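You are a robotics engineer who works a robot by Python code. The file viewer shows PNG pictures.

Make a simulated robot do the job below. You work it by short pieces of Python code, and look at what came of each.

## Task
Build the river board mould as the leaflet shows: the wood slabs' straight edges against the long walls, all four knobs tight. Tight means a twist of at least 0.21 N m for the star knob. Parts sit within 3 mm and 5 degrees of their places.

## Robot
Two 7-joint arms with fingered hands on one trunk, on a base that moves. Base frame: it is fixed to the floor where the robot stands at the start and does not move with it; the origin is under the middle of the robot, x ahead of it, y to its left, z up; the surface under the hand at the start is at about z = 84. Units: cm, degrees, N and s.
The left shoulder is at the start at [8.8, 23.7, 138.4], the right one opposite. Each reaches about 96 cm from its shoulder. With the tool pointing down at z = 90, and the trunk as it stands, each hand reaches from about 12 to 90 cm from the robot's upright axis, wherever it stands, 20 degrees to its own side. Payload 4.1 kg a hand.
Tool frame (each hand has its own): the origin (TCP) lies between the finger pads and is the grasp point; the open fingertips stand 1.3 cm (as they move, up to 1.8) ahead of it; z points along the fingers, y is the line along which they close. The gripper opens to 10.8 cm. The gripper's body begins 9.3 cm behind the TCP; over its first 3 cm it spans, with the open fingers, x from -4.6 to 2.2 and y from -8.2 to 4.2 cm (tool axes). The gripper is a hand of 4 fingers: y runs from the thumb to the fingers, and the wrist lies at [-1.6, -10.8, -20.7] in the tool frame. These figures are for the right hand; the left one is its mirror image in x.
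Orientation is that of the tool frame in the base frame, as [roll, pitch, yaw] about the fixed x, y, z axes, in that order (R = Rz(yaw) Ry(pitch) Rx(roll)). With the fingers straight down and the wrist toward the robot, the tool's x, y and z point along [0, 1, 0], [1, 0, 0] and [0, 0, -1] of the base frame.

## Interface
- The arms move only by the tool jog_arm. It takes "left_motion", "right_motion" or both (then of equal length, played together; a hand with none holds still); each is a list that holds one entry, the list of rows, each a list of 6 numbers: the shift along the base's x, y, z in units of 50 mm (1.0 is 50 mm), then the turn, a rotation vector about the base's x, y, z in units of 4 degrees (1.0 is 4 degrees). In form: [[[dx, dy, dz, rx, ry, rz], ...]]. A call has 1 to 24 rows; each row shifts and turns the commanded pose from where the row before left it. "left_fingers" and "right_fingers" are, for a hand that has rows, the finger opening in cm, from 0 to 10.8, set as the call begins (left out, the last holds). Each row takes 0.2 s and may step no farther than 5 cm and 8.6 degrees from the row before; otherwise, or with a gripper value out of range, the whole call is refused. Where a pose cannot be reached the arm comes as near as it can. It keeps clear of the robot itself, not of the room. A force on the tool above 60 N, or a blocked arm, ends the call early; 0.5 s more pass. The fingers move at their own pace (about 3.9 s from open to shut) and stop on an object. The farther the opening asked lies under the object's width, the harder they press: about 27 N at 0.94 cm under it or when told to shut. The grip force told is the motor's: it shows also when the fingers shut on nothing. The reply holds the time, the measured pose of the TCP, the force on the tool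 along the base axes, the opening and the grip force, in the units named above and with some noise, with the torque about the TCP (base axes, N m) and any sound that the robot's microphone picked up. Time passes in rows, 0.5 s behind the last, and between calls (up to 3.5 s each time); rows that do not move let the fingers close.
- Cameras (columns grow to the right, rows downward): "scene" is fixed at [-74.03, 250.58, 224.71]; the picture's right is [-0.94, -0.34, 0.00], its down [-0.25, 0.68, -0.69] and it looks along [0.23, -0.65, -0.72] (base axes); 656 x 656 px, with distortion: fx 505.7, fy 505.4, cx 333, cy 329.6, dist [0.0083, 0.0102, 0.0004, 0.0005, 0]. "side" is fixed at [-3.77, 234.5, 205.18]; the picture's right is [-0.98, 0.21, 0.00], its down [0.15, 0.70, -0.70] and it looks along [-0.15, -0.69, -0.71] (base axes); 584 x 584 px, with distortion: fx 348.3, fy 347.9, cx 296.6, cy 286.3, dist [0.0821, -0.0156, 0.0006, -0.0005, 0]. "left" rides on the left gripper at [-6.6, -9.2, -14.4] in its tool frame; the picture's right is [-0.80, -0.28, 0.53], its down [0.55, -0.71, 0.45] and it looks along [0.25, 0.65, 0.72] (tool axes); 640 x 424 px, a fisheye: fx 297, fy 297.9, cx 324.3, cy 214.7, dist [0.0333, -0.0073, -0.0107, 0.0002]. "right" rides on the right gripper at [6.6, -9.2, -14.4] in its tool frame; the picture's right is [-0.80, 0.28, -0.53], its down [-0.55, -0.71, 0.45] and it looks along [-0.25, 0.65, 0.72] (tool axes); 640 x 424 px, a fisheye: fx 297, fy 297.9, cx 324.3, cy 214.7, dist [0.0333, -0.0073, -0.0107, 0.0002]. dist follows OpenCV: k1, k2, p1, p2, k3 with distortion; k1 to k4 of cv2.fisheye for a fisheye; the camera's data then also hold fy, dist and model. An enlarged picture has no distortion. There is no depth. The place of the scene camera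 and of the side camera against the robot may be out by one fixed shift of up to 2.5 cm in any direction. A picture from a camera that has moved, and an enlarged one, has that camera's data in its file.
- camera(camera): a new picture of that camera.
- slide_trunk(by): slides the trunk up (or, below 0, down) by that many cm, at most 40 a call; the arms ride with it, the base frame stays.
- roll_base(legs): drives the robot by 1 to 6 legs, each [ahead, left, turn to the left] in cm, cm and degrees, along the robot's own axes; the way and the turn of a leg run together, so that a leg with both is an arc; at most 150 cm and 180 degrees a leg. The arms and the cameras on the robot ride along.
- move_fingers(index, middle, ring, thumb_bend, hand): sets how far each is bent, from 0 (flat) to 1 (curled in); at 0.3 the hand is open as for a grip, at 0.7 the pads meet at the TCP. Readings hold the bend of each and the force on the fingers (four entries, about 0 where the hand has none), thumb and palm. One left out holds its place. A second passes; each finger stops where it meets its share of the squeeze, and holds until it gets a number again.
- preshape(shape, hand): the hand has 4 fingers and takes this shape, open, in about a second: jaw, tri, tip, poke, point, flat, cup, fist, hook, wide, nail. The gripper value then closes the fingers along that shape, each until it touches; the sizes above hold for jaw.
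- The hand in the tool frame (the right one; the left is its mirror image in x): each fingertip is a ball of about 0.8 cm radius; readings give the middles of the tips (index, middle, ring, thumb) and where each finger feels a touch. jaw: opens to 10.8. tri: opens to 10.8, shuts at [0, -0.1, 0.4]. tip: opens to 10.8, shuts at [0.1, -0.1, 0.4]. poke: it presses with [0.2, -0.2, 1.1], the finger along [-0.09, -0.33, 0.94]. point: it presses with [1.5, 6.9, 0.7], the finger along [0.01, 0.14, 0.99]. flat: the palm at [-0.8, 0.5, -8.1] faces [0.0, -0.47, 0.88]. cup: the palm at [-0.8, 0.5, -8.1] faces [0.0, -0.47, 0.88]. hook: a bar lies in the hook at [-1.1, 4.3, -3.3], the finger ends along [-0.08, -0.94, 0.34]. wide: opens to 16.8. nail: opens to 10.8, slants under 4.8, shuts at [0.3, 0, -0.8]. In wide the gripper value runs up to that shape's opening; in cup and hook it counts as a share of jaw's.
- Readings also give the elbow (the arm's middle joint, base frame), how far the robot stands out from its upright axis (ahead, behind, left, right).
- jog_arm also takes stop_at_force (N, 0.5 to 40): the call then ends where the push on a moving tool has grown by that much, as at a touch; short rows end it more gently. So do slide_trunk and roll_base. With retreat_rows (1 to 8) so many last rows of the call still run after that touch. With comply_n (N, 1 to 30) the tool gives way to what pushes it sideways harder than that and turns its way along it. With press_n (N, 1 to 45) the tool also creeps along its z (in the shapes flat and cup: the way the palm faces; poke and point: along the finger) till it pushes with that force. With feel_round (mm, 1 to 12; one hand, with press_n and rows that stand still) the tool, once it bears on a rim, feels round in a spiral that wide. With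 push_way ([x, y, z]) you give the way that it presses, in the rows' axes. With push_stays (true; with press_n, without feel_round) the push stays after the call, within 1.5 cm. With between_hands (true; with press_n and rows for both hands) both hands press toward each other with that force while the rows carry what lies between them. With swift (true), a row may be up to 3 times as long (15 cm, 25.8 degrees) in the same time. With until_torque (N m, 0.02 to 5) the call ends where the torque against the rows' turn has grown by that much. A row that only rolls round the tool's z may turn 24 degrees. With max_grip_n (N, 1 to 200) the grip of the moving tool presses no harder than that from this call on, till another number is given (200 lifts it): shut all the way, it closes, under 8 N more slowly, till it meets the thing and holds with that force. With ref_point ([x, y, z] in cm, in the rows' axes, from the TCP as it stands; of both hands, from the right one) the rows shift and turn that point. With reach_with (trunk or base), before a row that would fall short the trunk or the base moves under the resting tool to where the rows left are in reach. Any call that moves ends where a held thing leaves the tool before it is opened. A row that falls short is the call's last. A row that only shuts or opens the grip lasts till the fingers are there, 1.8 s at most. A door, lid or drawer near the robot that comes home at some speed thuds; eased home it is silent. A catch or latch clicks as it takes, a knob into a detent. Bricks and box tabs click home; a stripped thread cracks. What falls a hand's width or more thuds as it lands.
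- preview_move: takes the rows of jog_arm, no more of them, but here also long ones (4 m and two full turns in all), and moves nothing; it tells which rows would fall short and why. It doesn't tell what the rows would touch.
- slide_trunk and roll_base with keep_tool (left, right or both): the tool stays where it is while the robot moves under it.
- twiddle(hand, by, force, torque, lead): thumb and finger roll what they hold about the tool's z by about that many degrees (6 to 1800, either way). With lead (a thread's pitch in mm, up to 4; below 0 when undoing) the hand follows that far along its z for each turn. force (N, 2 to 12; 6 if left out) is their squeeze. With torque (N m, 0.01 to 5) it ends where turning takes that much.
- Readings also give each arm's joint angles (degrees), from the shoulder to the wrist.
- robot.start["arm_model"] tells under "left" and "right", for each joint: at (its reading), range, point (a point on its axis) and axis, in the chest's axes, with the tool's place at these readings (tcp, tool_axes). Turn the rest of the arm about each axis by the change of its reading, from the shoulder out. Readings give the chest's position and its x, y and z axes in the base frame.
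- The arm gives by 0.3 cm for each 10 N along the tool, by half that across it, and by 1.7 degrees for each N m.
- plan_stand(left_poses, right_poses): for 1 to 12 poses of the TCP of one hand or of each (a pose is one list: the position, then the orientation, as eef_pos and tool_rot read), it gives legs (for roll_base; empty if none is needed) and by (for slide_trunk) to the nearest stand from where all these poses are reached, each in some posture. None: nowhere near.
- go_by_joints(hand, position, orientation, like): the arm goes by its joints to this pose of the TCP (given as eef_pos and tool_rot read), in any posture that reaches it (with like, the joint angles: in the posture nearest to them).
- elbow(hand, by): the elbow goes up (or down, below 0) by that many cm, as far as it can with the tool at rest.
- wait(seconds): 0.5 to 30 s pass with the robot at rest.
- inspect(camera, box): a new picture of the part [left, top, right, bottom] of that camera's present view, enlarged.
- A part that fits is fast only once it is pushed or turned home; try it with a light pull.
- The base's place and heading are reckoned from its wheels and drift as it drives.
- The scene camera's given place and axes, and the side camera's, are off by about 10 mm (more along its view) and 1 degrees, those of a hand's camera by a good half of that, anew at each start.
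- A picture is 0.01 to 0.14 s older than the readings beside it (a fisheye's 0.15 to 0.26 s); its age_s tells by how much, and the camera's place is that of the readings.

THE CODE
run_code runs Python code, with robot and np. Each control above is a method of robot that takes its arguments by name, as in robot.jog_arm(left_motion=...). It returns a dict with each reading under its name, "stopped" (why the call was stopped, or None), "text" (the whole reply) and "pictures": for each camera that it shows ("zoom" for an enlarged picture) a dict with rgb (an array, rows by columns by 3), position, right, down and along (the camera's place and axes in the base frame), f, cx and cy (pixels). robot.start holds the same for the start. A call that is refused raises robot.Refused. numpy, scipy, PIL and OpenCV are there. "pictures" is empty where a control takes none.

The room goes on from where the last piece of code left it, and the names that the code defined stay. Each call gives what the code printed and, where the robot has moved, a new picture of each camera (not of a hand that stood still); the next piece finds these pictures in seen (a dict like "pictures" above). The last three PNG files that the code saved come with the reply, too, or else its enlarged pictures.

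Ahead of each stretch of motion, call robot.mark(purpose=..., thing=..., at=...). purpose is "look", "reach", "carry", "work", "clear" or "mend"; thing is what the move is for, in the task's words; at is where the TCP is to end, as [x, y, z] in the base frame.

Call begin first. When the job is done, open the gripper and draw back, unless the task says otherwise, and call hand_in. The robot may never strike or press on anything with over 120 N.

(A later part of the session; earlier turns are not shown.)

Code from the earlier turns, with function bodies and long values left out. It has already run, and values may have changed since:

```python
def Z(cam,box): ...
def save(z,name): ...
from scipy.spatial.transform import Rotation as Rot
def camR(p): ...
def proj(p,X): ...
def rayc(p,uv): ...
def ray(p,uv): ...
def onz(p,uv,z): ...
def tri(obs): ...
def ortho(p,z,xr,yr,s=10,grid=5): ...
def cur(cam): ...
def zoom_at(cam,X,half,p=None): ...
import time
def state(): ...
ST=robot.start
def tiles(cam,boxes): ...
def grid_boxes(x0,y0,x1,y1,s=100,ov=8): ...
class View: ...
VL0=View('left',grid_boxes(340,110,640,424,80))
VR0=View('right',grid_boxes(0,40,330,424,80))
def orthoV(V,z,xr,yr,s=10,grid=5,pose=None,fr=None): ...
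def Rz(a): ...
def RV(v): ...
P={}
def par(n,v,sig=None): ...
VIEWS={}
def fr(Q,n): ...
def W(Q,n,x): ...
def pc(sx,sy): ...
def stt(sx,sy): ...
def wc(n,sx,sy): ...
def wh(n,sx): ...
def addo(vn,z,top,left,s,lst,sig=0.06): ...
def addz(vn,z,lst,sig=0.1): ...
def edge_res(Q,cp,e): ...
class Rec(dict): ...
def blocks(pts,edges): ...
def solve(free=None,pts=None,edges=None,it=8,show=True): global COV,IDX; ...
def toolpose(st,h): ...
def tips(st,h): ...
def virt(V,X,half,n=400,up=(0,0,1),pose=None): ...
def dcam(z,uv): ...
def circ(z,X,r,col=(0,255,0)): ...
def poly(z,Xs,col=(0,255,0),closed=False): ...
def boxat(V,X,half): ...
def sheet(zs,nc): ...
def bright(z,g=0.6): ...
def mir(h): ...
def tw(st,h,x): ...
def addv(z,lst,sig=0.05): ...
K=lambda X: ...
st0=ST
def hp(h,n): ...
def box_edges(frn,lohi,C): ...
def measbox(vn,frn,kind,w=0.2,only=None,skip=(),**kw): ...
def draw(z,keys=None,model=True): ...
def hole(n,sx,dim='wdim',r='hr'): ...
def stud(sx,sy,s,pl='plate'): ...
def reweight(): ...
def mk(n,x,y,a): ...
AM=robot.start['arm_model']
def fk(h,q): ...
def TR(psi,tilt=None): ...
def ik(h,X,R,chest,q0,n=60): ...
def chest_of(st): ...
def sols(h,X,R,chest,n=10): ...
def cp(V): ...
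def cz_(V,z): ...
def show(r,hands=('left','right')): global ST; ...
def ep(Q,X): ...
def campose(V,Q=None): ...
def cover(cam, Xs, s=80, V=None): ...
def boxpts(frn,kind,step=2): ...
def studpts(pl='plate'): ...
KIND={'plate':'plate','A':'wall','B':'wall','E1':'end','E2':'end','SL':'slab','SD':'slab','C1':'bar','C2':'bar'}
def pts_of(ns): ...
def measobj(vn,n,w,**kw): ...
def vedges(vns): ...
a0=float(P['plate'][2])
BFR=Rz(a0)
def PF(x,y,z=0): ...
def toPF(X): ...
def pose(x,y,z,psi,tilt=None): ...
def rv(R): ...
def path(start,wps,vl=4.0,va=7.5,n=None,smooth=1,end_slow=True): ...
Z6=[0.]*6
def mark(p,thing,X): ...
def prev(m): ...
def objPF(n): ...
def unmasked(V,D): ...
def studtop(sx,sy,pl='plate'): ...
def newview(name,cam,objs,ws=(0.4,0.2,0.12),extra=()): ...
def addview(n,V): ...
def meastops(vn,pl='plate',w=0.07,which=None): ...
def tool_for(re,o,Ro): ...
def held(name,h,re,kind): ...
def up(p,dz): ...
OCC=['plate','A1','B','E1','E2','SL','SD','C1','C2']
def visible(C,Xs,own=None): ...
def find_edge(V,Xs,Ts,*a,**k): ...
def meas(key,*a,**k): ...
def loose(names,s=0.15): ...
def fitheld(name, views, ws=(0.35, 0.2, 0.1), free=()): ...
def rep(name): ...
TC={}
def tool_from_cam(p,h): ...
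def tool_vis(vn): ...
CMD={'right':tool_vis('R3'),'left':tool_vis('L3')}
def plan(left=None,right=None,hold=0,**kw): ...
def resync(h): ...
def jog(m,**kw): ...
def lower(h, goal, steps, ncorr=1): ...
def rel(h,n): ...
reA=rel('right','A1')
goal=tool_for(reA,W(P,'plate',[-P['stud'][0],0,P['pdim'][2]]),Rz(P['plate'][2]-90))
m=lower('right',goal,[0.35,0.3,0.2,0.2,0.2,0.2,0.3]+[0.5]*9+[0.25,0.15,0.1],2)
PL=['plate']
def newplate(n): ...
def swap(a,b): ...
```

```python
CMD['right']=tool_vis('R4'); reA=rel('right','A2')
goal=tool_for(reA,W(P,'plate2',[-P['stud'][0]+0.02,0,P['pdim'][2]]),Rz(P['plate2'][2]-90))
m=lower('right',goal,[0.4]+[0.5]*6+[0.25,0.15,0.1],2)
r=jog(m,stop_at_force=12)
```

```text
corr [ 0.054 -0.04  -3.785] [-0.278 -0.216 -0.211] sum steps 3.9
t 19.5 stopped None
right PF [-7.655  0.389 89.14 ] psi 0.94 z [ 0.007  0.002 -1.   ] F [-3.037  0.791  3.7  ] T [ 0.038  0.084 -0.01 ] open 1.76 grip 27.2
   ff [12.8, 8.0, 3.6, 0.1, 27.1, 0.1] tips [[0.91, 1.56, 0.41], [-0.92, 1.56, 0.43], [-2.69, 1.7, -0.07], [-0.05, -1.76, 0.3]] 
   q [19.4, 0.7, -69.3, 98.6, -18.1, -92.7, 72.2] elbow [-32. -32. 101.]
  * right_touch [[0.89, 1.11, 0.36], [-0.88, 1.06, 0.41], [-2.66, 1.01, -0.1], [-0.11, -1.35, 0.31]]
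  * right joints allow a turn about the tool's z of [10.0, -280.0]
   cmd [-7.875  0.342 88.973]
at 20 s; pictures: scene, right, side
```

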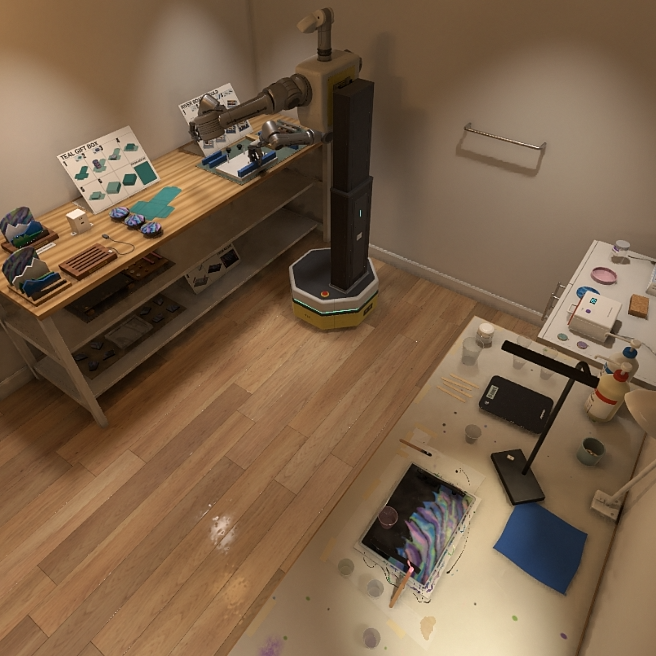

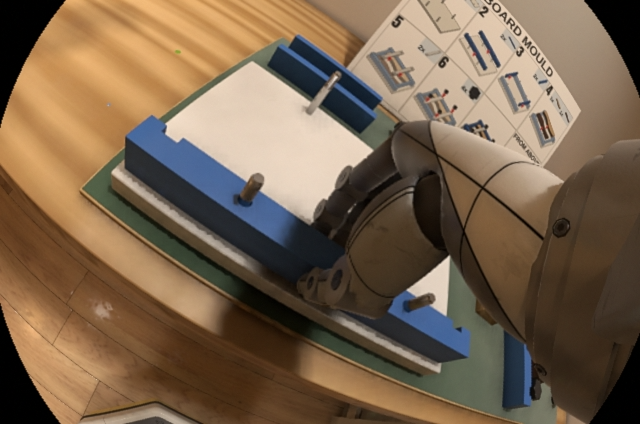

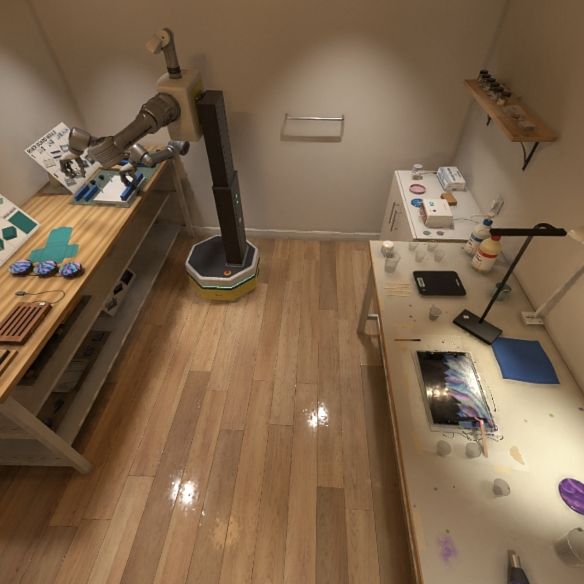

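```python
def first_still(m,k=1): return {h:[[Z6]*k+v[0]] for h,v in m.items()}
x,y,a=objPF('B'); g=pose(x-0.3,y+0.05,87.0,a+90+0.6); t0=CMD['right']
mark('clear','long wall',up(t0,6.5)[0])
r=jog(first_still(plan(right=[up(t0,6.5)],vl=2.5,smooth=0)),right_fingers=4.0)
m=plan(right=[pose(x-1,y+2,96,a+84),up(g,5),up(g,2.6)],vl=[4,3,1.5],smooth=2)
if r['stopped'] is None and prev(m):
    mark('reach','long wall',g[0]); r=jog(m)
```

```text
t 22.6 stopped None
right PF [-7.786  0.518 95.41 ] psi 1.04 z [ 0.007  0.002 -1.   ] F [ 0.054  0.536 -0.4  ] T [ 0.029  0.008 -0.01 ] open 4.09 grip 0.0
   ff [0.1, 0.1, 0.1, 0.0, 0.1, 0.1] tips [[0.9, 2.84, 0.46], [-1.01, 2.81, 0.43], [-2.77, 2.73, -0.04], [-0.24, -2.79, 0.23]] 
   q [21.7, -1.3, -67.0, 106.0, -17.1, -102.0, 67.9] elbow [-30. -30. 102.]
  * right joints allow a turn about the tool's z of [10.0, -290.0]
   cmd [-7.875  0.342 95.473]
rows [17]
every row is in reach
right fingertips at the last pose, as now bent (base frame): [[56.3, -14.3, 89.1], [58.1, -14.8, 89.1], [59.9, -15.2, 89.5], [56.0, -20.0, 89.2]]
t 25.5 stopped stopped in row 13 (right hand): the arm was blocked; the commanded pose is now the measured one
right PF [  1.401 -24.789  95.54 ] psi 71.55 z [ 0.007  0.005 -1.   ] F [0.412 0.014 0.   ] T [-0.003  0.01   0.01 ] open 4.09 grip 0.1
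   ff [0.0, 0.1, 0.0, 0.0, 0.0, 0.1] tips [[0.9, 2.84, 0.46], [-1.01, 2.81, 0.43], [-2.77, 2.73, -0.04], [-0.24, -2.79, 0.23]] 
   q [36.1, 52.9, -56.7, 117.4, 63.3, -51.2, -9.1] elbow [-23. -62. 120.]
  * right joints allow a turn about the tool's z of [130.0, -200.0]
  * the right forearm leant on something, up to 26 N 
  * stops so far 1
  * stopped in row 13 (right hand) the arm was blocked; the commanded pose is now the measured one
   cmd [  4.198 -32.364  89.6  ]
   resync [  1.521 -24.819  95.633]
at 25 s; pictures: scene, right, side
```

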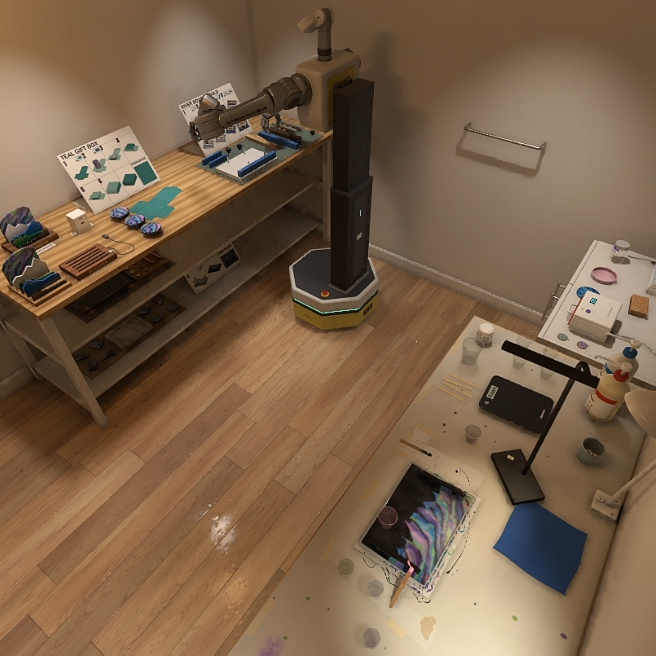

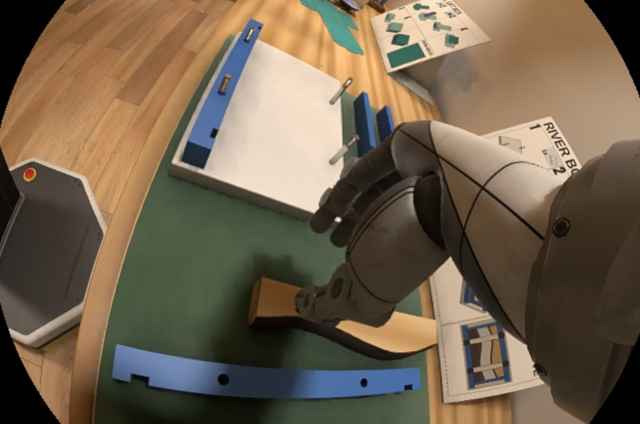

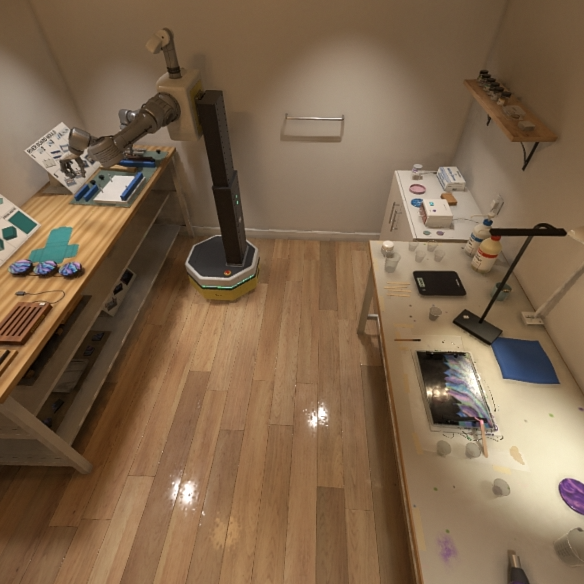

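```python
def sim(h,q0,start,rows,chest,wts=None):
    q=np.array(q0,float); t,R=start; out=[]; c,Rc=chest; rg=np.array(AM[h]['range']); Wi=np.diag(1/np.array(wts if wts is not None else np.ones(7)))
    for row in rows:
        for k in range(2):
            t=t+2.5*np.array(row[:3]); R=RV(2*np.array(row[3:]))@R
            for i in range(3):
                tt,Rt,p,a=fk(h,q); e=np.r_[((t-c)@Rc-tt)/30,Rot.from_matrix(Rc.T@R@Rt.T).as_rotvec()]
                J=np.vstack([np.cross(a,tt-p).T/30,a.T]); q=np.clip(q+np.degrees(Wi@J.T@np.linalg.solve(J@Wi@J.T+1e-5*np.eye(6),e)),rg[:,0],rg[:,1])
        out.append((q.copy(),toPF(Rc@fk(h,q)[2][3]+c)))
    return out
ch=chest_of(ST)
cases=[([26.7,18.1,0.9,128.0,16.4,-115,17.1],pose(5.3,-41.8,114,0),[pose(6.2,-22.5,97,72),pose(6.2,-19.5,92,90)],[28.8,20.6,-27.0,96.3,61.4,-85.3,-47.6]),
([27.6,19.1,-29.1,89.4,60.2,-80.0,-53.0],pose(6.15,-19.45,87,90),[pose(6.15,-19.45,93,90),pose(4.5,-18,97,80),pose(-8,.3,95.7,0)],[22.5,-1.3,-67.4,106.3,-16.5,-103.5,69.2]),
([21.7,-1.3,-67.0,106.0,-17.1,-102.0,67.9],pose(-7.9,.3,95.5,1),[pose(1.5,-24.8,95.6,71.5)],[36.1,52.9,-56.7,117.4,63.3,-51.2,-9.1])]
for q0,s,w,qe in cases:
    o=sim('right',q0,s,path(s,w),ch); print(o[-1][0].round(),o[-1][1].round(),'actual',qe)
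o=sim('left',[53.9,58.4,-56.8,123.9,41.2,-82.7,73.7],pose(11.3,9.1,113.6,0),path(pose(11.3,9.1,113.6,0),[pose(4,25,108,0)]),ch); print(o[-1],[31.5,81.2,-50.6,130.5,37.1,-60.7,69.5])
print(ST['stands out'],ST['robot x, y, heading'],toPF([*ST['robot x, y, heading'][:2],0]))
print(ST['text'][-700:])
```

```text
[ 28.  15. -22.  94.  57. -90. -52.] [-24. -42. 106.] actual [28.8, 20.6, -27.0, 96.3, 61.4, -85.3, -47.6]
[  3. -17. -53. 101. -36. -91.  45.] [-41. -21. 102.] actual [22.5, -1.3, -67.4, 106.3, -16.5, -103.5, 69.2]
[ 36.  52. -56. 116.  64. -52. -10.] [-23. -61. 119.] actual [36.1, 52.9, -56.7, 117.4, 63.3, -51.2, -9.1]
(array([ 32.386,  80.973, -52.094, 129.058,  36.984, -59.622,  69.374]), array([-32.12 ,  49.119, 133.26 ])) [31.5, 81.2, -50.6, 130.5, 37.1, -60.7, 69.5]
[62.4, 28.9, 67.4, 58.0] [8.32, 18.62, -16.1] [-51.909 -11.151   0.   ]
, 0.0, 0.0, 0.1]
right_fingertips: [[0.9, 2.84, 0.46], [-1.01, 2.81, 0.43], [-2.77, 2.73, -0.04], [-0.24, -2.79, 0.23]]
right_joint angles: [36.1, 52.9, -56.7, 117.4, 63.3, -51.2, -9.1]
right_elbow: [21.72, -37.65, 119.66]
right joints allow a turn about the tool's z of: [130.0, -200.0]
the right forearm leant on something, up to 26 N
trunk travel left (down, up): [-88.1, 5.9]
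robot x, y, heading: [8.32, 18.62, -16.1]
stands out: [62.4, 28.9, 67.4, 58.0]
chest position: [8.56, 18.84, 137.55]
chest axes: [[0.9607, -0.2777, -0.0033], [0.2777, 0.9607, -0.0008], [0.0034, -0.0001, 1.0]]
stops so far: 1
stopped in row 13 (right hand): the arm was blocked; the commanded pose is now the measured one
at 25 s; pictures: none, as the robot has not moved
```

```python
def sim(h,q0,start,rows,chest):
    q=np.array(q0,float); t,R=start; out=[]; c,Rc=chest; rg=np.array(AM[h]['range']); rg[1,0]=min(0,q[1])
    for row in rows:
        for k in range(2):
            t=t+2.5*np.array(row[:3]); R=RV(2*np.array(row[3:]))@R
            for i in range(3):
                tt,Rt,p,a=fk(h,q); e=np.r_[((t-c)@Rc-tt)/30,Rot.from_matrix(Rc.T@R@Rt.T).as_rotvec()]
                J=np.vstack([np.cross(a,tt-p).T/30,a.T]); dq=np.degrees(J.T@np.linalg.solve(J@J.T+1e-4*np.eye(6),e))
                bad=(q+dq<rg[:,0])|(q+dq>rg[:,1])
                if bad.any(): J[:,bad]=0; dq=np.degrees(J.T@np.linalg.solve(J@J.T+1e-3*np.eye(6),e))
                q=np.clip(q+dq,rg[:,0],rg[:,1])
        tt,Rt,p,a=fk(h,q); out.append((q.copy(),toPF(Rc@p[3]+c),np.linalg.norm(Rc@tt+c-t)))
    return out
seq=[('B',[pose(4.2,-32.4,94,91),pose(4.2,-32.4,87,91)]),('far',[pose(4.2,-32.4,96,91),pose(8,0,96,0),pose(8,0,89,0)]),('park',[pose(8,0,97,0),pose(10,-34,100,87)]),
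('SL',[pose(12,-26,86,87)]),('SLp',[pose(12,-26,96,87),pose(2.5,0,96,0),pose(2.5,0,88.5,0)]),('SD',[pose(2.5,0,96,0),pose(7.5,-42,94,90),pose(7.5,-42,86.5,90)]),
('SDp',[pose(7.5,-42,96,90),pose(-2.5,0,96,180),pose(-2.5,0,88.5,180)]),('C1',[pose(-2.5,0,96,180),pose(12.5,-47.7,95,90),pose(12.5,-47.7,87.3,90)]),
('C1p',[pose(12.5,-47.7,96,90),pose(0,6.5,96,90),pose(0,6.5,91,90)]),('C2',[pose(0,6.5,96,90),pose(6,-24,96,0),pose(12.5,-53,95,-90),pose(12.5,-53,87.3,-90)]),
('C2p',[pose(12.5,-53,96,-90),pose(6,-30,96,0),pose(0,-6.5,96,90),pose(0,-6.5,91,90)]),('K3',[pose(0,-6.5,96,90),pose(-6.4,-39,94,0),pose(-6.4,-39,87,0)]),('K3p',[pose(-6.4,-39,96,0),pose(-8,6.5,96,45)]),('K4',[pose(-5.4,-53.3,94,0),pose(-5.4,-53.3,87,0)]),('K4p',[pose(-5.4,-53.3,96,0),pose(-8,-6.5,96,45)])]
for bx,by in ((-52,-1),(-50,3)):
    ch=(PF(bx,by,137.5),Rz(a0)); print('base',bx,by)
    s=(CMD['right'][0]+BFR@[bx+51.9,by+11.15,0],CMD['right'][1]); q=ST['right_joint angles']
    for nm,w in seq:
        o=sim('right',q,s,path(s,w),ch); q=o[-1][0]; s=w[-1]
        print(nm,q.round(),'elbow end',o[-1][1].round(),'min y %.0f min z %.0f err %.1f'%(min(t[1][1] for t in o),min(t[1][2] for t in o),max(t[2] for t in o)))
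```

```text
base -52 -1
B [ 37.  56. -54.  86. 103. -59. -73.] elbow end [-24. -53. 121.] min y -55 min z 121 err 0.0
far [ 33.  14. -60.  90.   1. -79.  70.] elbow end [-22. -29. 107.] min y -56 min z 107 err 0.0
park [ 45.  60. -48.  86. 106. -68. -64.] elbow end [-22. -54. 127.] min y -54 min z 107 err 0.0
SL [ 44.  43. -54.  70.  98. -60. -70.] elbow end [-18. -45. 119.] min y -53 min z 119 err 0.0
SLp [ 28.  15. -63.  98.  -4. -83.  72.] elbow end [-25. -30. 105.] min y -51 min z 105 err 0.0
SD [ 41.  55. -54.  64. 112. -67. -91.] elbow end [-22. -52. 123.] min y -56 min z 105 err 0.0
SDp [  61.   15.  -75.   74.   98.  -93. -112.] elbow end [-10. -25. 120.] min y -55 min z 120 err 0.0
C1 [  53.   38.  -31.   19.   92.  -87. -113.] elbow end [-13. -42. 123.] min y -51 min z 121 err 1.0
C1p [  61.   41.  -53.   19.  114. -102. -109.] elbow end [-11. -42. 127.] min y -43 min z 124 err 51.9
C2 [ 60.  28. 104.   2.  60.  64. -94.] elbow end [-12. -40. 124.] min y -44 min z 124 err 57.4
C2p [  77.    0.   47.    2.  164.   65. -172.] elbow end [ -7. -18. 130.] min y -40 min z 122 err 26.6
K3 [ -66.   13. -147.    2.  111.  115. -172.] elbow end [-83. -24. 125.] min y -28 min z 125 err 94.0
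K3p [ -66.   13. -147.    2.  111.  115. -172.] elbow end [-83. -24. 125.] min y -24 min z 125 err 91.4
K4 [ -66.   13. -147.    2.  111.  115. -172.] elbow end [-83. -24. 125.] min y -24 min z 125 err 91.1
K4p [ -66.   13. -147.    2.  111.  115. -172.] elbow end [-83. -24. 125.] min y -24 min z 125 err 90.9
base -50 3
B [ 34.  60. -52.  86. 105. -59. -78.] elbow end [-24. -51. 122.] min y -53 min z 121 err 0.0
far [ 29.  19. -59.  98.   0. -80.  69.] elbow end [-22. -29. 106.] min y -54 min z 106 err 0.0
park [ 42.  64. -46.  87. 109. -69. -69.] elbow end [-22. -52. 128.] min y -52 min z 107 err 0.0
SL [ 41.  47. -52.  73. 100. -61. -73.] elbow end [-18. -44. 120.] min y -51 min z 120 err 0.0
SLp [ 24.  20. -62. 105.  -5. -84.  70.] elbow end [-26. -30. 104.] min y -49 min z 104 err 0.0
SD [ 39.  57. -53.  62. 115. -69. -96.] elbow end [-21. -49. 123.] min y -54 min z 105 err 0.0
SDp [  58.   21.  -75.   84.   97.  -93. -109.] elbow end [ -9. -26. 120.] min y -53 min z 120 err 0.0
C1 [  56.   37.  -34.    6.   95.  -89. -123.] elbow end [-10. -37. 125.] min y -49 min z 121 err 2.3
C1p [ 32.  22. -51. 104.  56. -70. -26.] elbow end [-20. -31. 108.] min y -49 min z 108 err 0.3
C2 [ 28.  23.  -1.  59. -14. -86.  89.] elbow end [-22. -34. 108.] min y -38 min z 104 err 0.0
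C2p [ 26.  35. -42. 110.  66. -71. -37.] elbow end [-24. -40. 110.] min y -44 min z 104 err 0.0
K3 [-16.  35.  -7. 118.  20. -59.  19.] elbow end [-51. -42. 106.] min y -47 min z 106 err 0.0
K3p [ 12.  12. -53. 125.   7. -86.  18.] elbow end [-33. -26. 101.] min y -45 min z 101 err 0.0
K4 [-15.  47.   1. 104.  42. -49.   6.] elbow end [-50. -49. 112.] min y -51 min z 101 err 0.0
K4p [  6.  29. -42. 135.  20. -81.  13.] elbow end [-37. -37. 104.] min y -51 min z 104 err 0.0
at 25 s; pictures: none, as the robot has not moved
```

```python
mark('mend','long wall',CMD['right'][0])
r=show(robot.roll_base(legs=[[1.3,13.2,0]],keep_tool='right'))
print(r['robot x, y, heading'],toPF([*r['robot x, y, heading'][:2],0]),r['stands out'])
resync('left'); resync('right')
```

```text
t 29.1 stopped None
left PF [  5.139  37.371 108.14 ] psi -0.16 z [-0.002  0.002 -1.   ] F [0.384 0.111 0.9  ] T [ 0.007  0.012 -0.04 ] open 3.12 grip 0.1
   ff [0.0, 0.0, 0.0, 0.1, 0.0, 0.0] tips [[-0.92, 2.27, 0.42], [0.99, 2.33, 0.39], [2.63, 2.35, 0.06], [0.17, -2.42, 0.32]] 
   q [32.3, 81.6, -51.8, 130.4, 37.0, -60.2, 70.0] elbow [-31.  62. 134.]
right PF [  1.411 -25.514  95.63 ] psi 71.55 z [ 0.007  0.005 -1.   ] F [0.604 0.07  0.1  ] T [-0.019 -0.006  0.   ] open 4.09 grip 0.0
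   ff [0.0, 0.0, 0.0, 0.0, 0.0, 0.1] tips [[0.9, 2.84, 0.46], [-1.01, 2.81, 0.43], [-2.77, 2.73, -0.04], [-0.24, -2.79, 0.23]] 
   q [30.7, 68.3, -52.0, 116.3, 82.3, -44.7, -28.9] elbow [-28. -55. 126.]
  * the right forearm leant on something, up to 10 N 
  * stops so far 1
[12.98, 30.59, -16.2] [-50.736   1.64    0.   ] [62.5, 28.9, 67.3, 64.7]
at 29 s; pictures: scene, right, left, side
```

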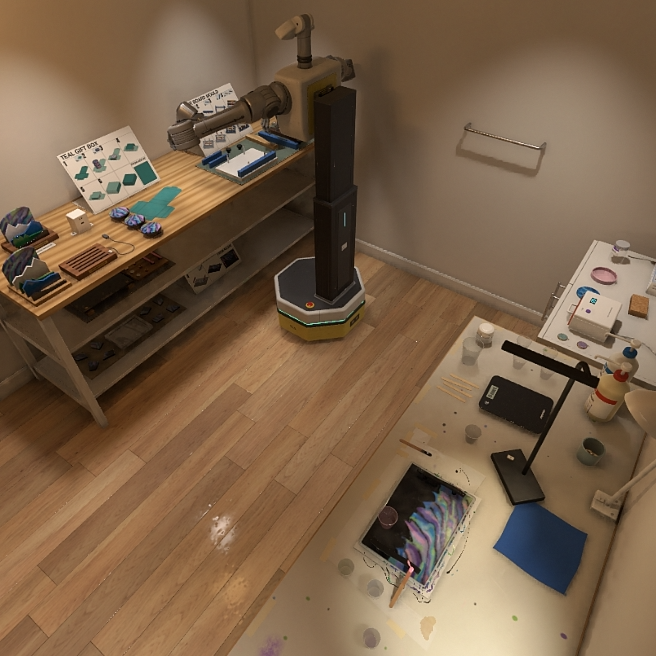

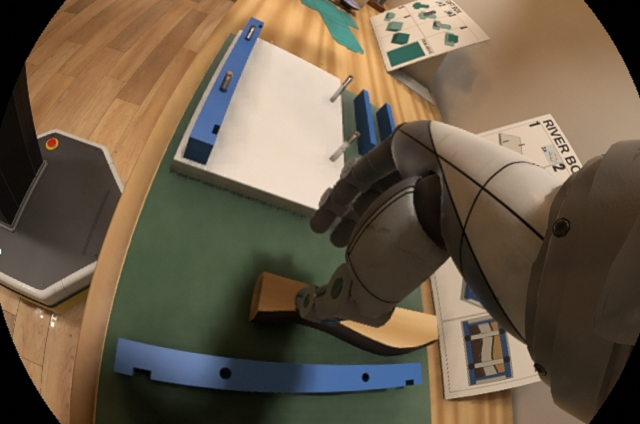

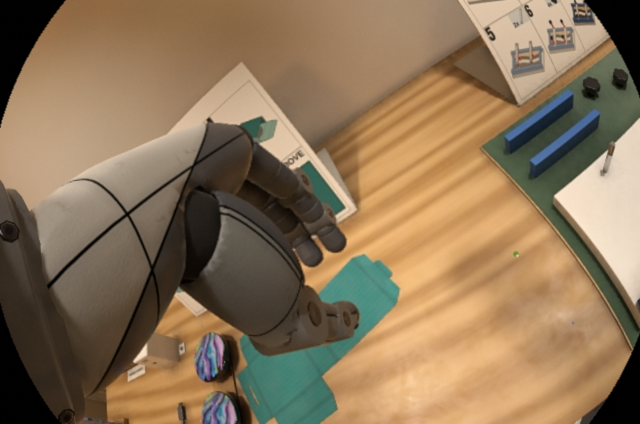

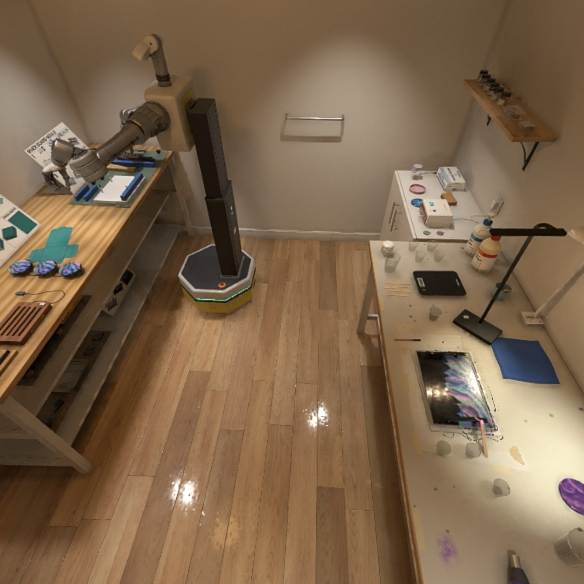

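```python
par('ep2',[0]*6,[0.6,0.6,0.03,0.03,0.03,0.5])
def ep2(Q,X): e=Q['ep2']; return RV(e[3:])@(X-PF(0,0,90))+PF(0,0,90)+e[:3]
_campose=campose
def campose(V,Q=None):
    Q=P if Q is None else Q
    C,R=_campose(V,Q)
    if V.cam in('left','right') and V.st['t']>28: C=ep2(Q,C); R=RV(Q['ep2'][3:])@R
    return C,R
newplate('plate3')
def placed(name,kind,x,y,z,a):
    par(name,list(W(P,PL[0],[x,y,P['pdim'][2]+z]))+[0,0,P[PL[0]][2]+a],[.3,.3,.1,.5,.5,2]); KIND[name]=kind
placed('WN','wall',-8,0,0,-90); swap('A2','WN')
views={'R5':('right',['plate3','B','SL']),'L5':('left',['plate3','E1','E2'])}
for vn,(cam,objs) in views.items(): addview(vn,cover(cam,pts_of(objs+['WN']),s=100))
for w in (0.6,0.4,0.2,0.1):
    for vn,(cam,objs) in views.items():
        for n in objs+['WN']: measobj(vn,n,w)
        if w<0.15: meastops(vn,'plate3')
    reweight(); fre=['ep2','v_R5','v_L5']+(['plate3','WN'] if w<0.3 else []); solve(fre,[],vedges(views),show=fre if w<0.15 else ['ep2'])
t0=time.time(); solve(show=['cam_left','cam_right','zmat','plate','plate2','plate3','pdim','stud','wdim','ep2','v_R5','v_L5']); print(time.time()-t0)
rep('plate3'); rep('WN'); rep('B')
save(draw(virt(VIEWS['R5'],PF(3,-15,87),26,1000,up=(0,1,0))),'a.png')
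```

```text
ep2 [-0.053  0.008  0.043 -0.026 -0.052  0.042] +- [0.03  0.029 0.021 0.024 0.026 0.034]
ep2 [-0.06   0.007  0.05  -0.022 -0.048  0.048] +- [0.03  0.028 0.021 0.024 0.026 0.034]
ep2 [-0.024 -0.033  0.055 -0.001 -0.015  0.022] +- [0.032 0.029 0.022 0.025 0.027 0.038]
ep2 [-0.025 -0.04   0.061  0.009 -0.011  0.025] +- [0.032 0.029 0.021 0.024 0.026 0.037]
v_R5 [ 0.032 -0.016 -0.007  0.025  0.043 -0.013] +- [0.029 0.028 0.026 0.03  0.032 0.032]
v_L5 [-0.015 -0.016 -0.053  0.02   0.044  0.019] +- [0.028 0.029 0.028 0.039 0.037 0.033]
plate3 [ 61.27   15.005 -16.069] +- [0.01  0.011 0.037]
WN [  53.647   17.227   87.123    0.107    0.156 -106.071] +- [0.016 0.019 0.014 0.239 0.059 0.032]
cam_left [-0.57   0.092  0.965  0.253 -0.172 -0.479] +- [0.04  0.036 0.048 0.041 0.039 0.038]
cam_right [ 0.403  0.588 -0.928 -0.047 -0.181  0.259] +- [0.033 0.034 0.043 0.038 0.033 0.037]
zmat [84.883] +- [0.053]
plate [ 61.277  15.007 -16.093] +- [0.032 0.028 0.049]
pdim [ 9.957 14.966  2.045] +- [0.009 0.013 0.014]
stud [7.988 6.494 5.616 0.389] +- [0.007 0.005 0.01  0.002]
wdim [14.462  1.194  3.146  6.493] +- [0.012 0.002 0.01  0.006]
plate2 [ 61.287  15.017 -16.12 ] +- [0.033 0.03  0.074]
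ep2 [-0.009 -0.031  0.045  0.011 -0.01   0.008] +- [0.039 0.036 0.023 0.025 0.027 0.044]
plate3 [ 61.294  15.013 -16.113] +- [0.034 0.03  0.06 ]
v_R5 [ 0.015 -0.005 -0.009  0.016  0.023 -0.018] +- [0.03  0.03  0.028 0.035 0.036 0.036]
v_L5 [-0.021 -0.014 -0.036  0.013  0.016  0.019] +- [0.03  0.031 0.03  0.041 0.04  0.037]
6.690839529037476
plate3 PF [ 0.001  0.012 84.883] rpy [ 0.     0.    -0.081]
WN PF [-7.947  0.03  87.011] rpy [  0.06    0.089 -90.08 ]
B PF [  4.497 -32.428  84.883] rpy [0.    0.    1.418]
at 29 s; pictures: a.png
```

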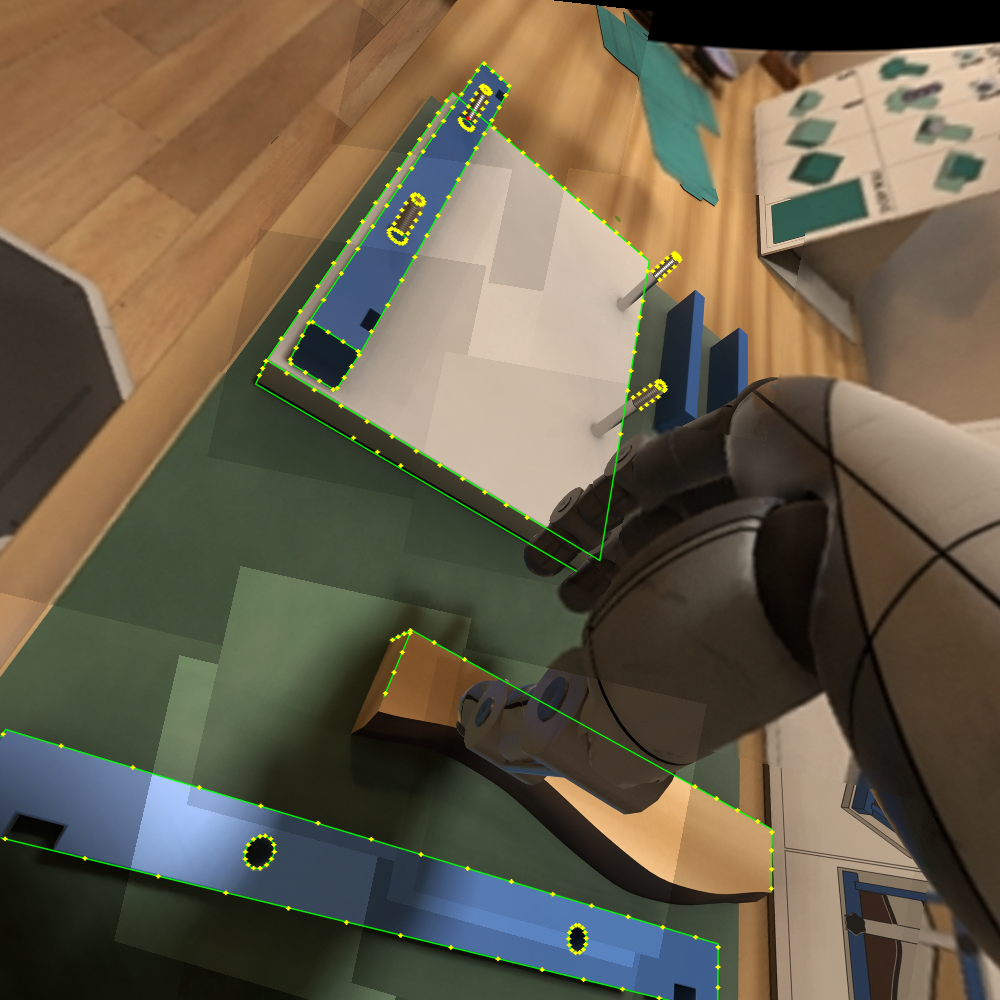

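```python
_tv=tool_vis
def tool_vis(vn):
    t,R=_tv(vn); return ep2(P,t),RV(P['ep2'][3:])@R
CMD['right']=tool_vis('R5'); CMD['left']=tool_vis('L5')
def prev(m):
    ok=True
    for k,v in m.items():
        h=k.split('_')[0]; o=sim(h,ST[h+'_joint angles'],CMD[h],v[0],chest_of(ST)); my=min(t[1][1] for t in o); mz=min(t[1][2] for t in o)
        print(h,'rows',len(v[0]),'q',o[-1][0].round(),'elbow end',o[-1][1].round(),'min y %.1f min z %.0f err %.1f'%(my,mz,max(t[2] for t in o))); ok&=my>-57.5
    t=robot.preview_move(**m)['text']; print(t.split('\n')[0] if t.startswith('every') else t); return ok and t.startswith('every row is in reach')
x,y,a=objPF('B'); g=pose(x-0.3,y+0.08,87.0,a+90+0.8)
m=plan(right=[up(g,5),g],vl=[3,1.5],smooth=1)
if prev(m):
    mark('reach','long wall',g[0]); r=jog(m)
    if r['stopped'] is None and np.linalg.norm(r['right_contact_force'])<3:
        r=jog({'right_motion':[[Z6]]},right_fingers=0)
```

```text
right rows 8 q [ 35.  58. -52.  86. 104. -60. -77.] elbow end [-24. -51. 122.] min y -54.9 min z 122 err 0.0
every row is in reach
t 31.0 stopped None
right PF [  3.995 -32.44   86.97 ] psi 92.09 z [ 0.003  0.004 -1.   ] F [ 0.248 -0.137  0.4  ] T [-0.011 -0.034  0.01 ] open 4.09 grip 0.0
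   ff [0.0, 0.0, 0.0, 0.1, 0.0, 0.1] tips [[0.9, 2.84, 0.46], [-1.01, 2.81, 0.43], [-2.77, 2.73, -0.04], [-0.24, -2.79, 0.23]] 
   q [33.3, 58.9, -50.9, 87.5, 103.8, -60.3, -76.7] elbow [-25. -52. 122.]
  * right joints allow a turn about the tool's z of [290.0, -140.0]
  * stops so far 1
   cmd [  4.197 -32.348  87.   ]
t 32.9 stopped None
right PF [  4.136 -32.462  86.95 ] psi 91.99 z [ 0.003  0.004 -1.   ] F [-0.604 -0.07  -0.1  ] T [-0.058 -0.017  0.   ] open 1.81 grip 26.8
   ff [13.8, 7.8, 3.1, 0.0, 25.1, 0.1] tips [[0.83, 1.48, 0.4], [-0.95, 1.46, 0.39], [-2.8, 1.54, 0.01], [-0.09, -1.92, 0.35]] 
   q [33.4, 58.9, -50.9, 87.5, 103.8, -60.2, -76.7] elbow [-25. -52. 122.]
  * left_mean force [-0.03, -0.03, -0.1]
  * right_mean force [-0.01, 0.19, 0.11]
  * right_touch [[0.89, 1.13, 0.42], [-1.09, 1.07, 0.5], [-2.83, 1.04, 0.0], [-0.07, -1.43, 0.29]]
  * right joints allow a turn about the tool's z of [290.0, -140.0]
  * stops so far 1
   cmd [  4.197 -32.348  87.   ]
at 33 s; pictures: scene, right, side
```

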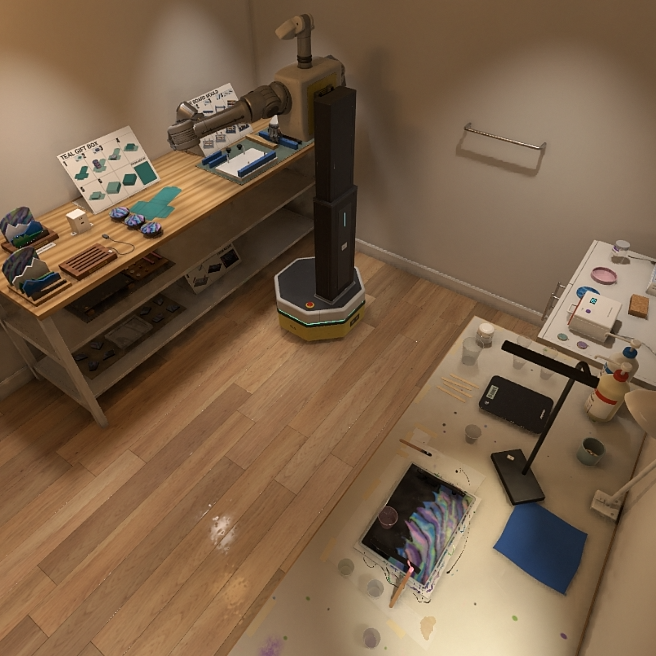

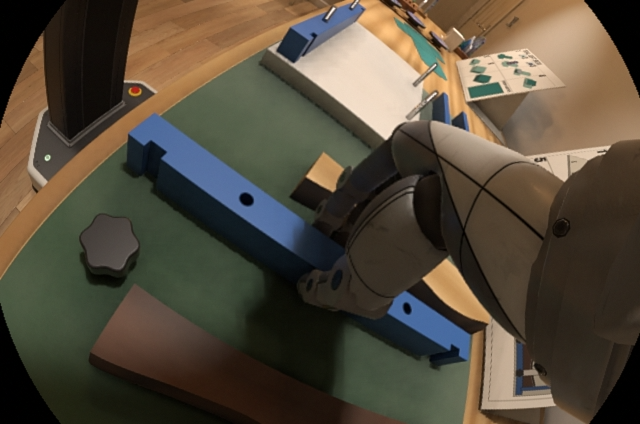

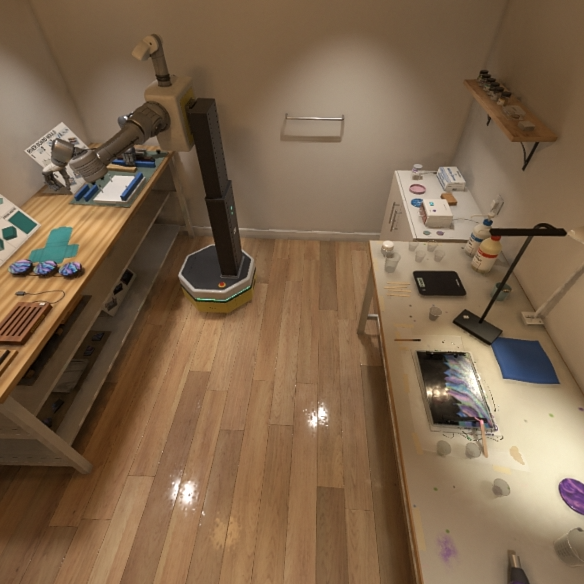

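```python
held('B1','right',rel('right','B'),'wall'); swap('B','B1')
addview('R6',cover('right',pts_of(['plate3','B1','SD','WN'])+[PF(-6.4+a,-39+b,z) for a in(-2,2) for b in(-2,2) for z in (85,88)],s=100))
fitheld('B1',{'R6':('right',['plate3','SD','WN'])}); rep('B1'); print(toPF(tool_vis('R6')[0]))
CMD['right']=tool_vis('R6'); reB=rel('right','B1')
goal=tool_for(reB,W(P,'plate3',[P['stud'][0],0,P['pdim'][2]+0.05]),Rz(P['plate3'][2]-90)); t0=CMD['right']
m=plan(right=[up(t0,6),pose(4.6,-28,97,80),up(goal,7.5),up(goal,6.4)],vl=[2.5,3,3.5,1],va=7,smooth=2,hold=1)
if prev(m):
    mark('carry','long wall',goal[0]); r=jog(m)
    held('B2','right',reB,'wall'); swap('B1','B2')
    fitheld('B2',{'R7':('right',['plate3','WN','E2']),'L7':('left',['plate3','E1','E2']),'S7':('scene',['plate3'])})
    rep('B2')
    for sx in (1,-1): print('hole bottom',toPF(W(P,'B2',[sx*P['wdim'][3],0,0])),'stud',toPF(studtop(1,-sx,'plate3')(P)[0]))
    save(draw(virt(VIEWS['R7'],PF(5,2,92),20,900,up=(1,0,0))),'a.png')
    save(sheet([draw(virt(VIEWS['L7'],PF(6,6,90),16,600,up=(1,0,0))),draw(virt(VIEWS['S7'],PF(4,0,90),16,600))],2),'b.png')
```

```text
B1 [ 56.657 -17.478  84.857   0.136  -0.062 -15.827] +- [0.012 0.015 0.019 0.224 0.075 0.052]
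v_R6 [ 0.034 -0.041  0.063 -0.051 -0.01   0.007] +- [0.017 0.013 0.014 0.021 0.026 0.021]
B1 PF [  4.517 -32.497  84.857] rpy [ 0.136 -0.062  0.205]
[  4.135 -32.354  86.999]
right rows 20 q [ 34.  18. -57. 104.   5. -88.  66.] elbow end [-20. -29. 108.] min y -54.1 min z 108 err 0.0
every row is in reach
t 37.4 stopped None
right PF [ 8.062  0.587 95.4  ] psi 1.99 z [-0.005 -0.005 -1.   ] F [ 0.07  -0.604 -1.6  ] T [-0.019 -0.006  0.03 ] open 1.69 grip 27.1
   ff [13.1, 8.2, 2.9, 0.0, 24.1, 0.1] tips [[0.83, 1.64, 0.36], [-0.95, 1.46, 0.39], [-2.8, 1.54, 0.01], [-0.04, -1.89, 0.23]] 
   q [33.7, 18.5, -57.1, 104.8, 4.7, -88.8, 65.9] elbow [-20. -30. 108.]
  * right_touch [[0.87, 1.07, 0.4], [-1.03, 1.01, 0.41], [-2.82, 0.97, -0.04], [-0.08, -1.36, 0.27]]
  * right joints allow a turn about the tool's z of [50.0, -250.0]
  * stops so far 1
   cmd [ 8.139  0.381 95.52 ]
B2 [  68.928   12.816   93.293   -0.624   -0.774 -107.057] +- [0.01  0.009 0.009 0.167 0.042 0.038]
v_R7 [-0.044  0.077 -0.019 -0.103 -0.077 -0.041] +- [0.017 0.014 0.009 0.029 0.037 0.028]
v_L7 [-0.125  0.045  0.016  0.012 -0.013  0.052] +- [0.029 0.029 0.031 0.035 0.041 0.035]
B2 PF [ 7.945  0.009 93.293] rpy [ -0.624  -0.774 -91.025]
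hole bottom [ 7.829 -6.482 93.38 ] stud [ 7.98  -6.493 92.544]
hole bottom [ 8.061  6.5   93.205] stud [ 7.998  6.495 92.544]
at 37 s; pictures: scene, right, side, a.png, b.png
```

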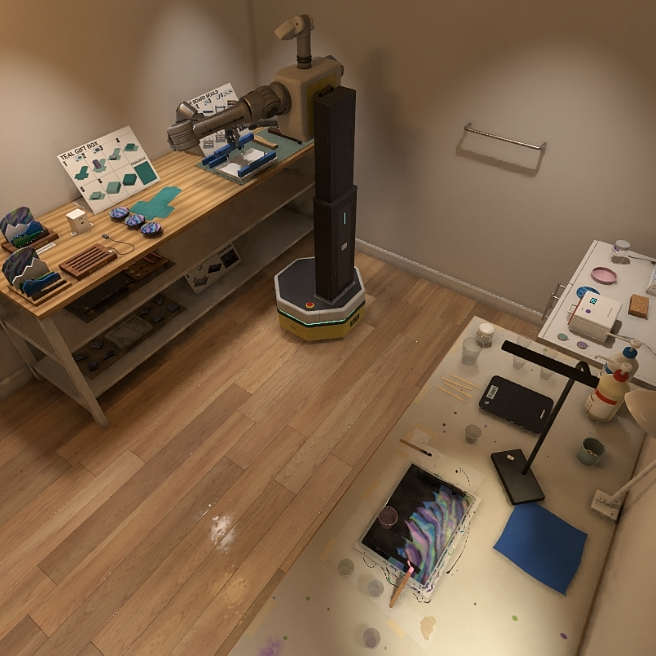

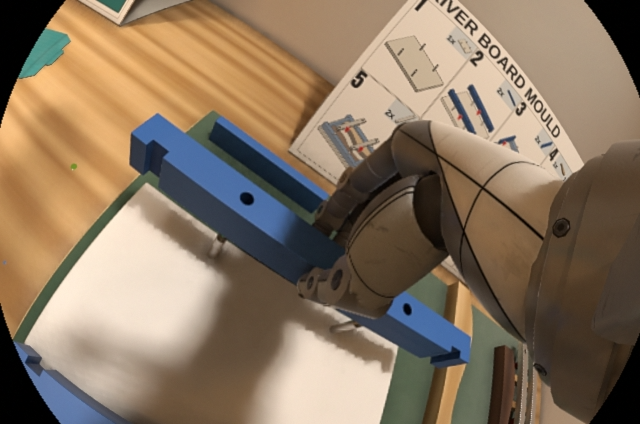

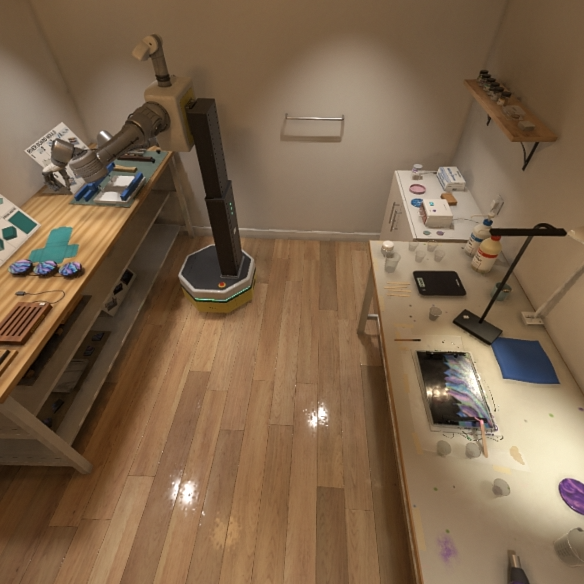

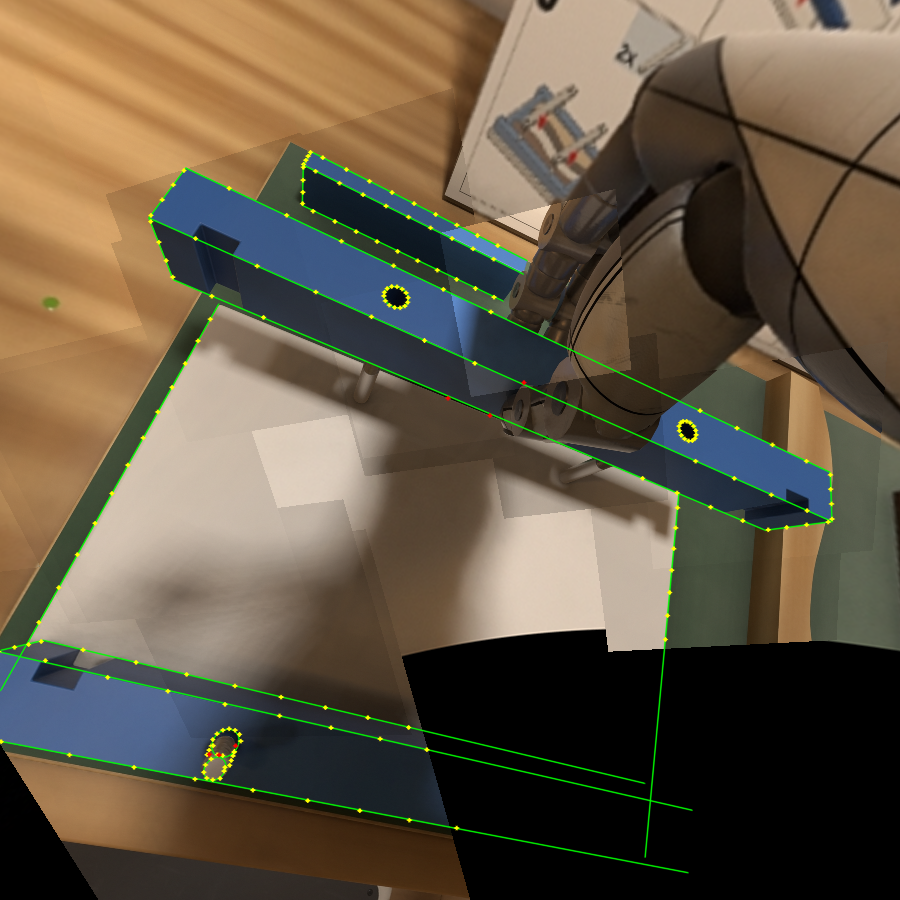

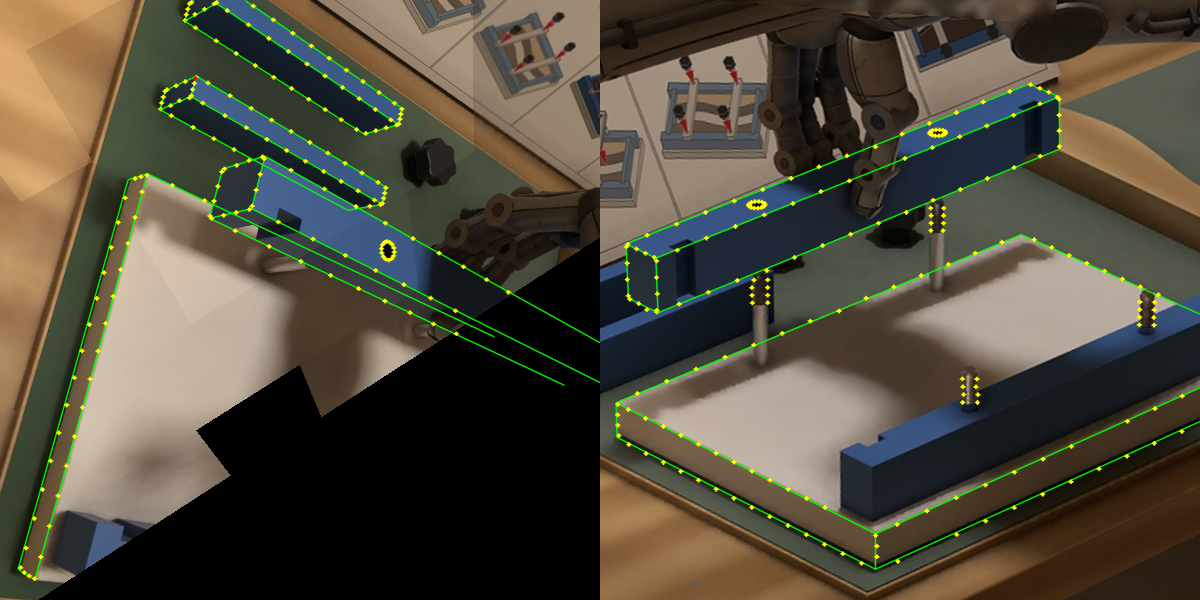

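```python
def settle(h,vn,name,k=0.4):
    tv=tool_vis(vn); old=CMD[h]; print('vis-cmd',(tv[0]-old[0])@BFR,rv(tv[1]@old[1].T)@BFR)
    CMD[h]=tv; re=rel(h,name); CMD[h]=(tv[0],RV(k*rv(old[1]@tv[1].T))@tv[1]); return re
reB=settle('right','R7','B2')
goal=tool_for(reB,W(P,'plate3',[P['stud'][0],0,P['pdim'][2]+0.05]),Rz(P['plate3'][2]-90))
m=lower('right',goal,[0.15,0.2,0.2,0.2,0.2,0.3,0.4]+[0.5]*8+[0.4,0.25,0.15],1)
r=jog(m,stop_at_force=12)
```

```text
vis-cmd [-0.037  0.044 -0.058] [-0.101  0.22   0.059]
corr [ 0.013 -0.035 -6.308] [ 0.726 -0.544  0.972] sum steps 6.45
t 40.3 stopped stopped in row 12 (right hand): the force on the tool changed by as much as was asked; the commanded pose now lies on the row's line, as far along as the tool got
right PF [ 8.18   0.465 92.74 ] psi 2.89 z [ 0.003  0.012 -1.   ] F [ 0.164  0.152 -0.6  ] T [-0.044  0.008 -0.03 ] open 1.72 grip 26.7
   ff [14.0, 8.6, 3.9, 0.0, 27.0, 0.0] tips [[0.9, 1.56, 0.32], [-0.95, 1.46, 0.39], [-2.8, 1.54, 0.01], [-0.11, -1.9, 0.33]] 
   q [31.7, 18.5, -57.7, 102.0, 3.1, -83.5, 65.7] elbow [-21. -30. 107.]
  * right_touch [[0.88, 1.12, 0.35], [-1.05, 1.01, 0.41], [-2.78, 0.87, 0.06], [-0.11, -1.34, 0.32]]
  * right joints allow a turn about the tool's z of [70.0, -240.0]
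  * stops so far 1
  * stopped in row 12 (right hand) the force on the tool changed by as much as was asked; the commanded pose now lies on the row's line, as far along as the tool got
   cmd [ 8.115  0.39  89.012]
   resync [ 8.133  0.398 92.71 ]
at 40 s; pictures: scene, right, side
```

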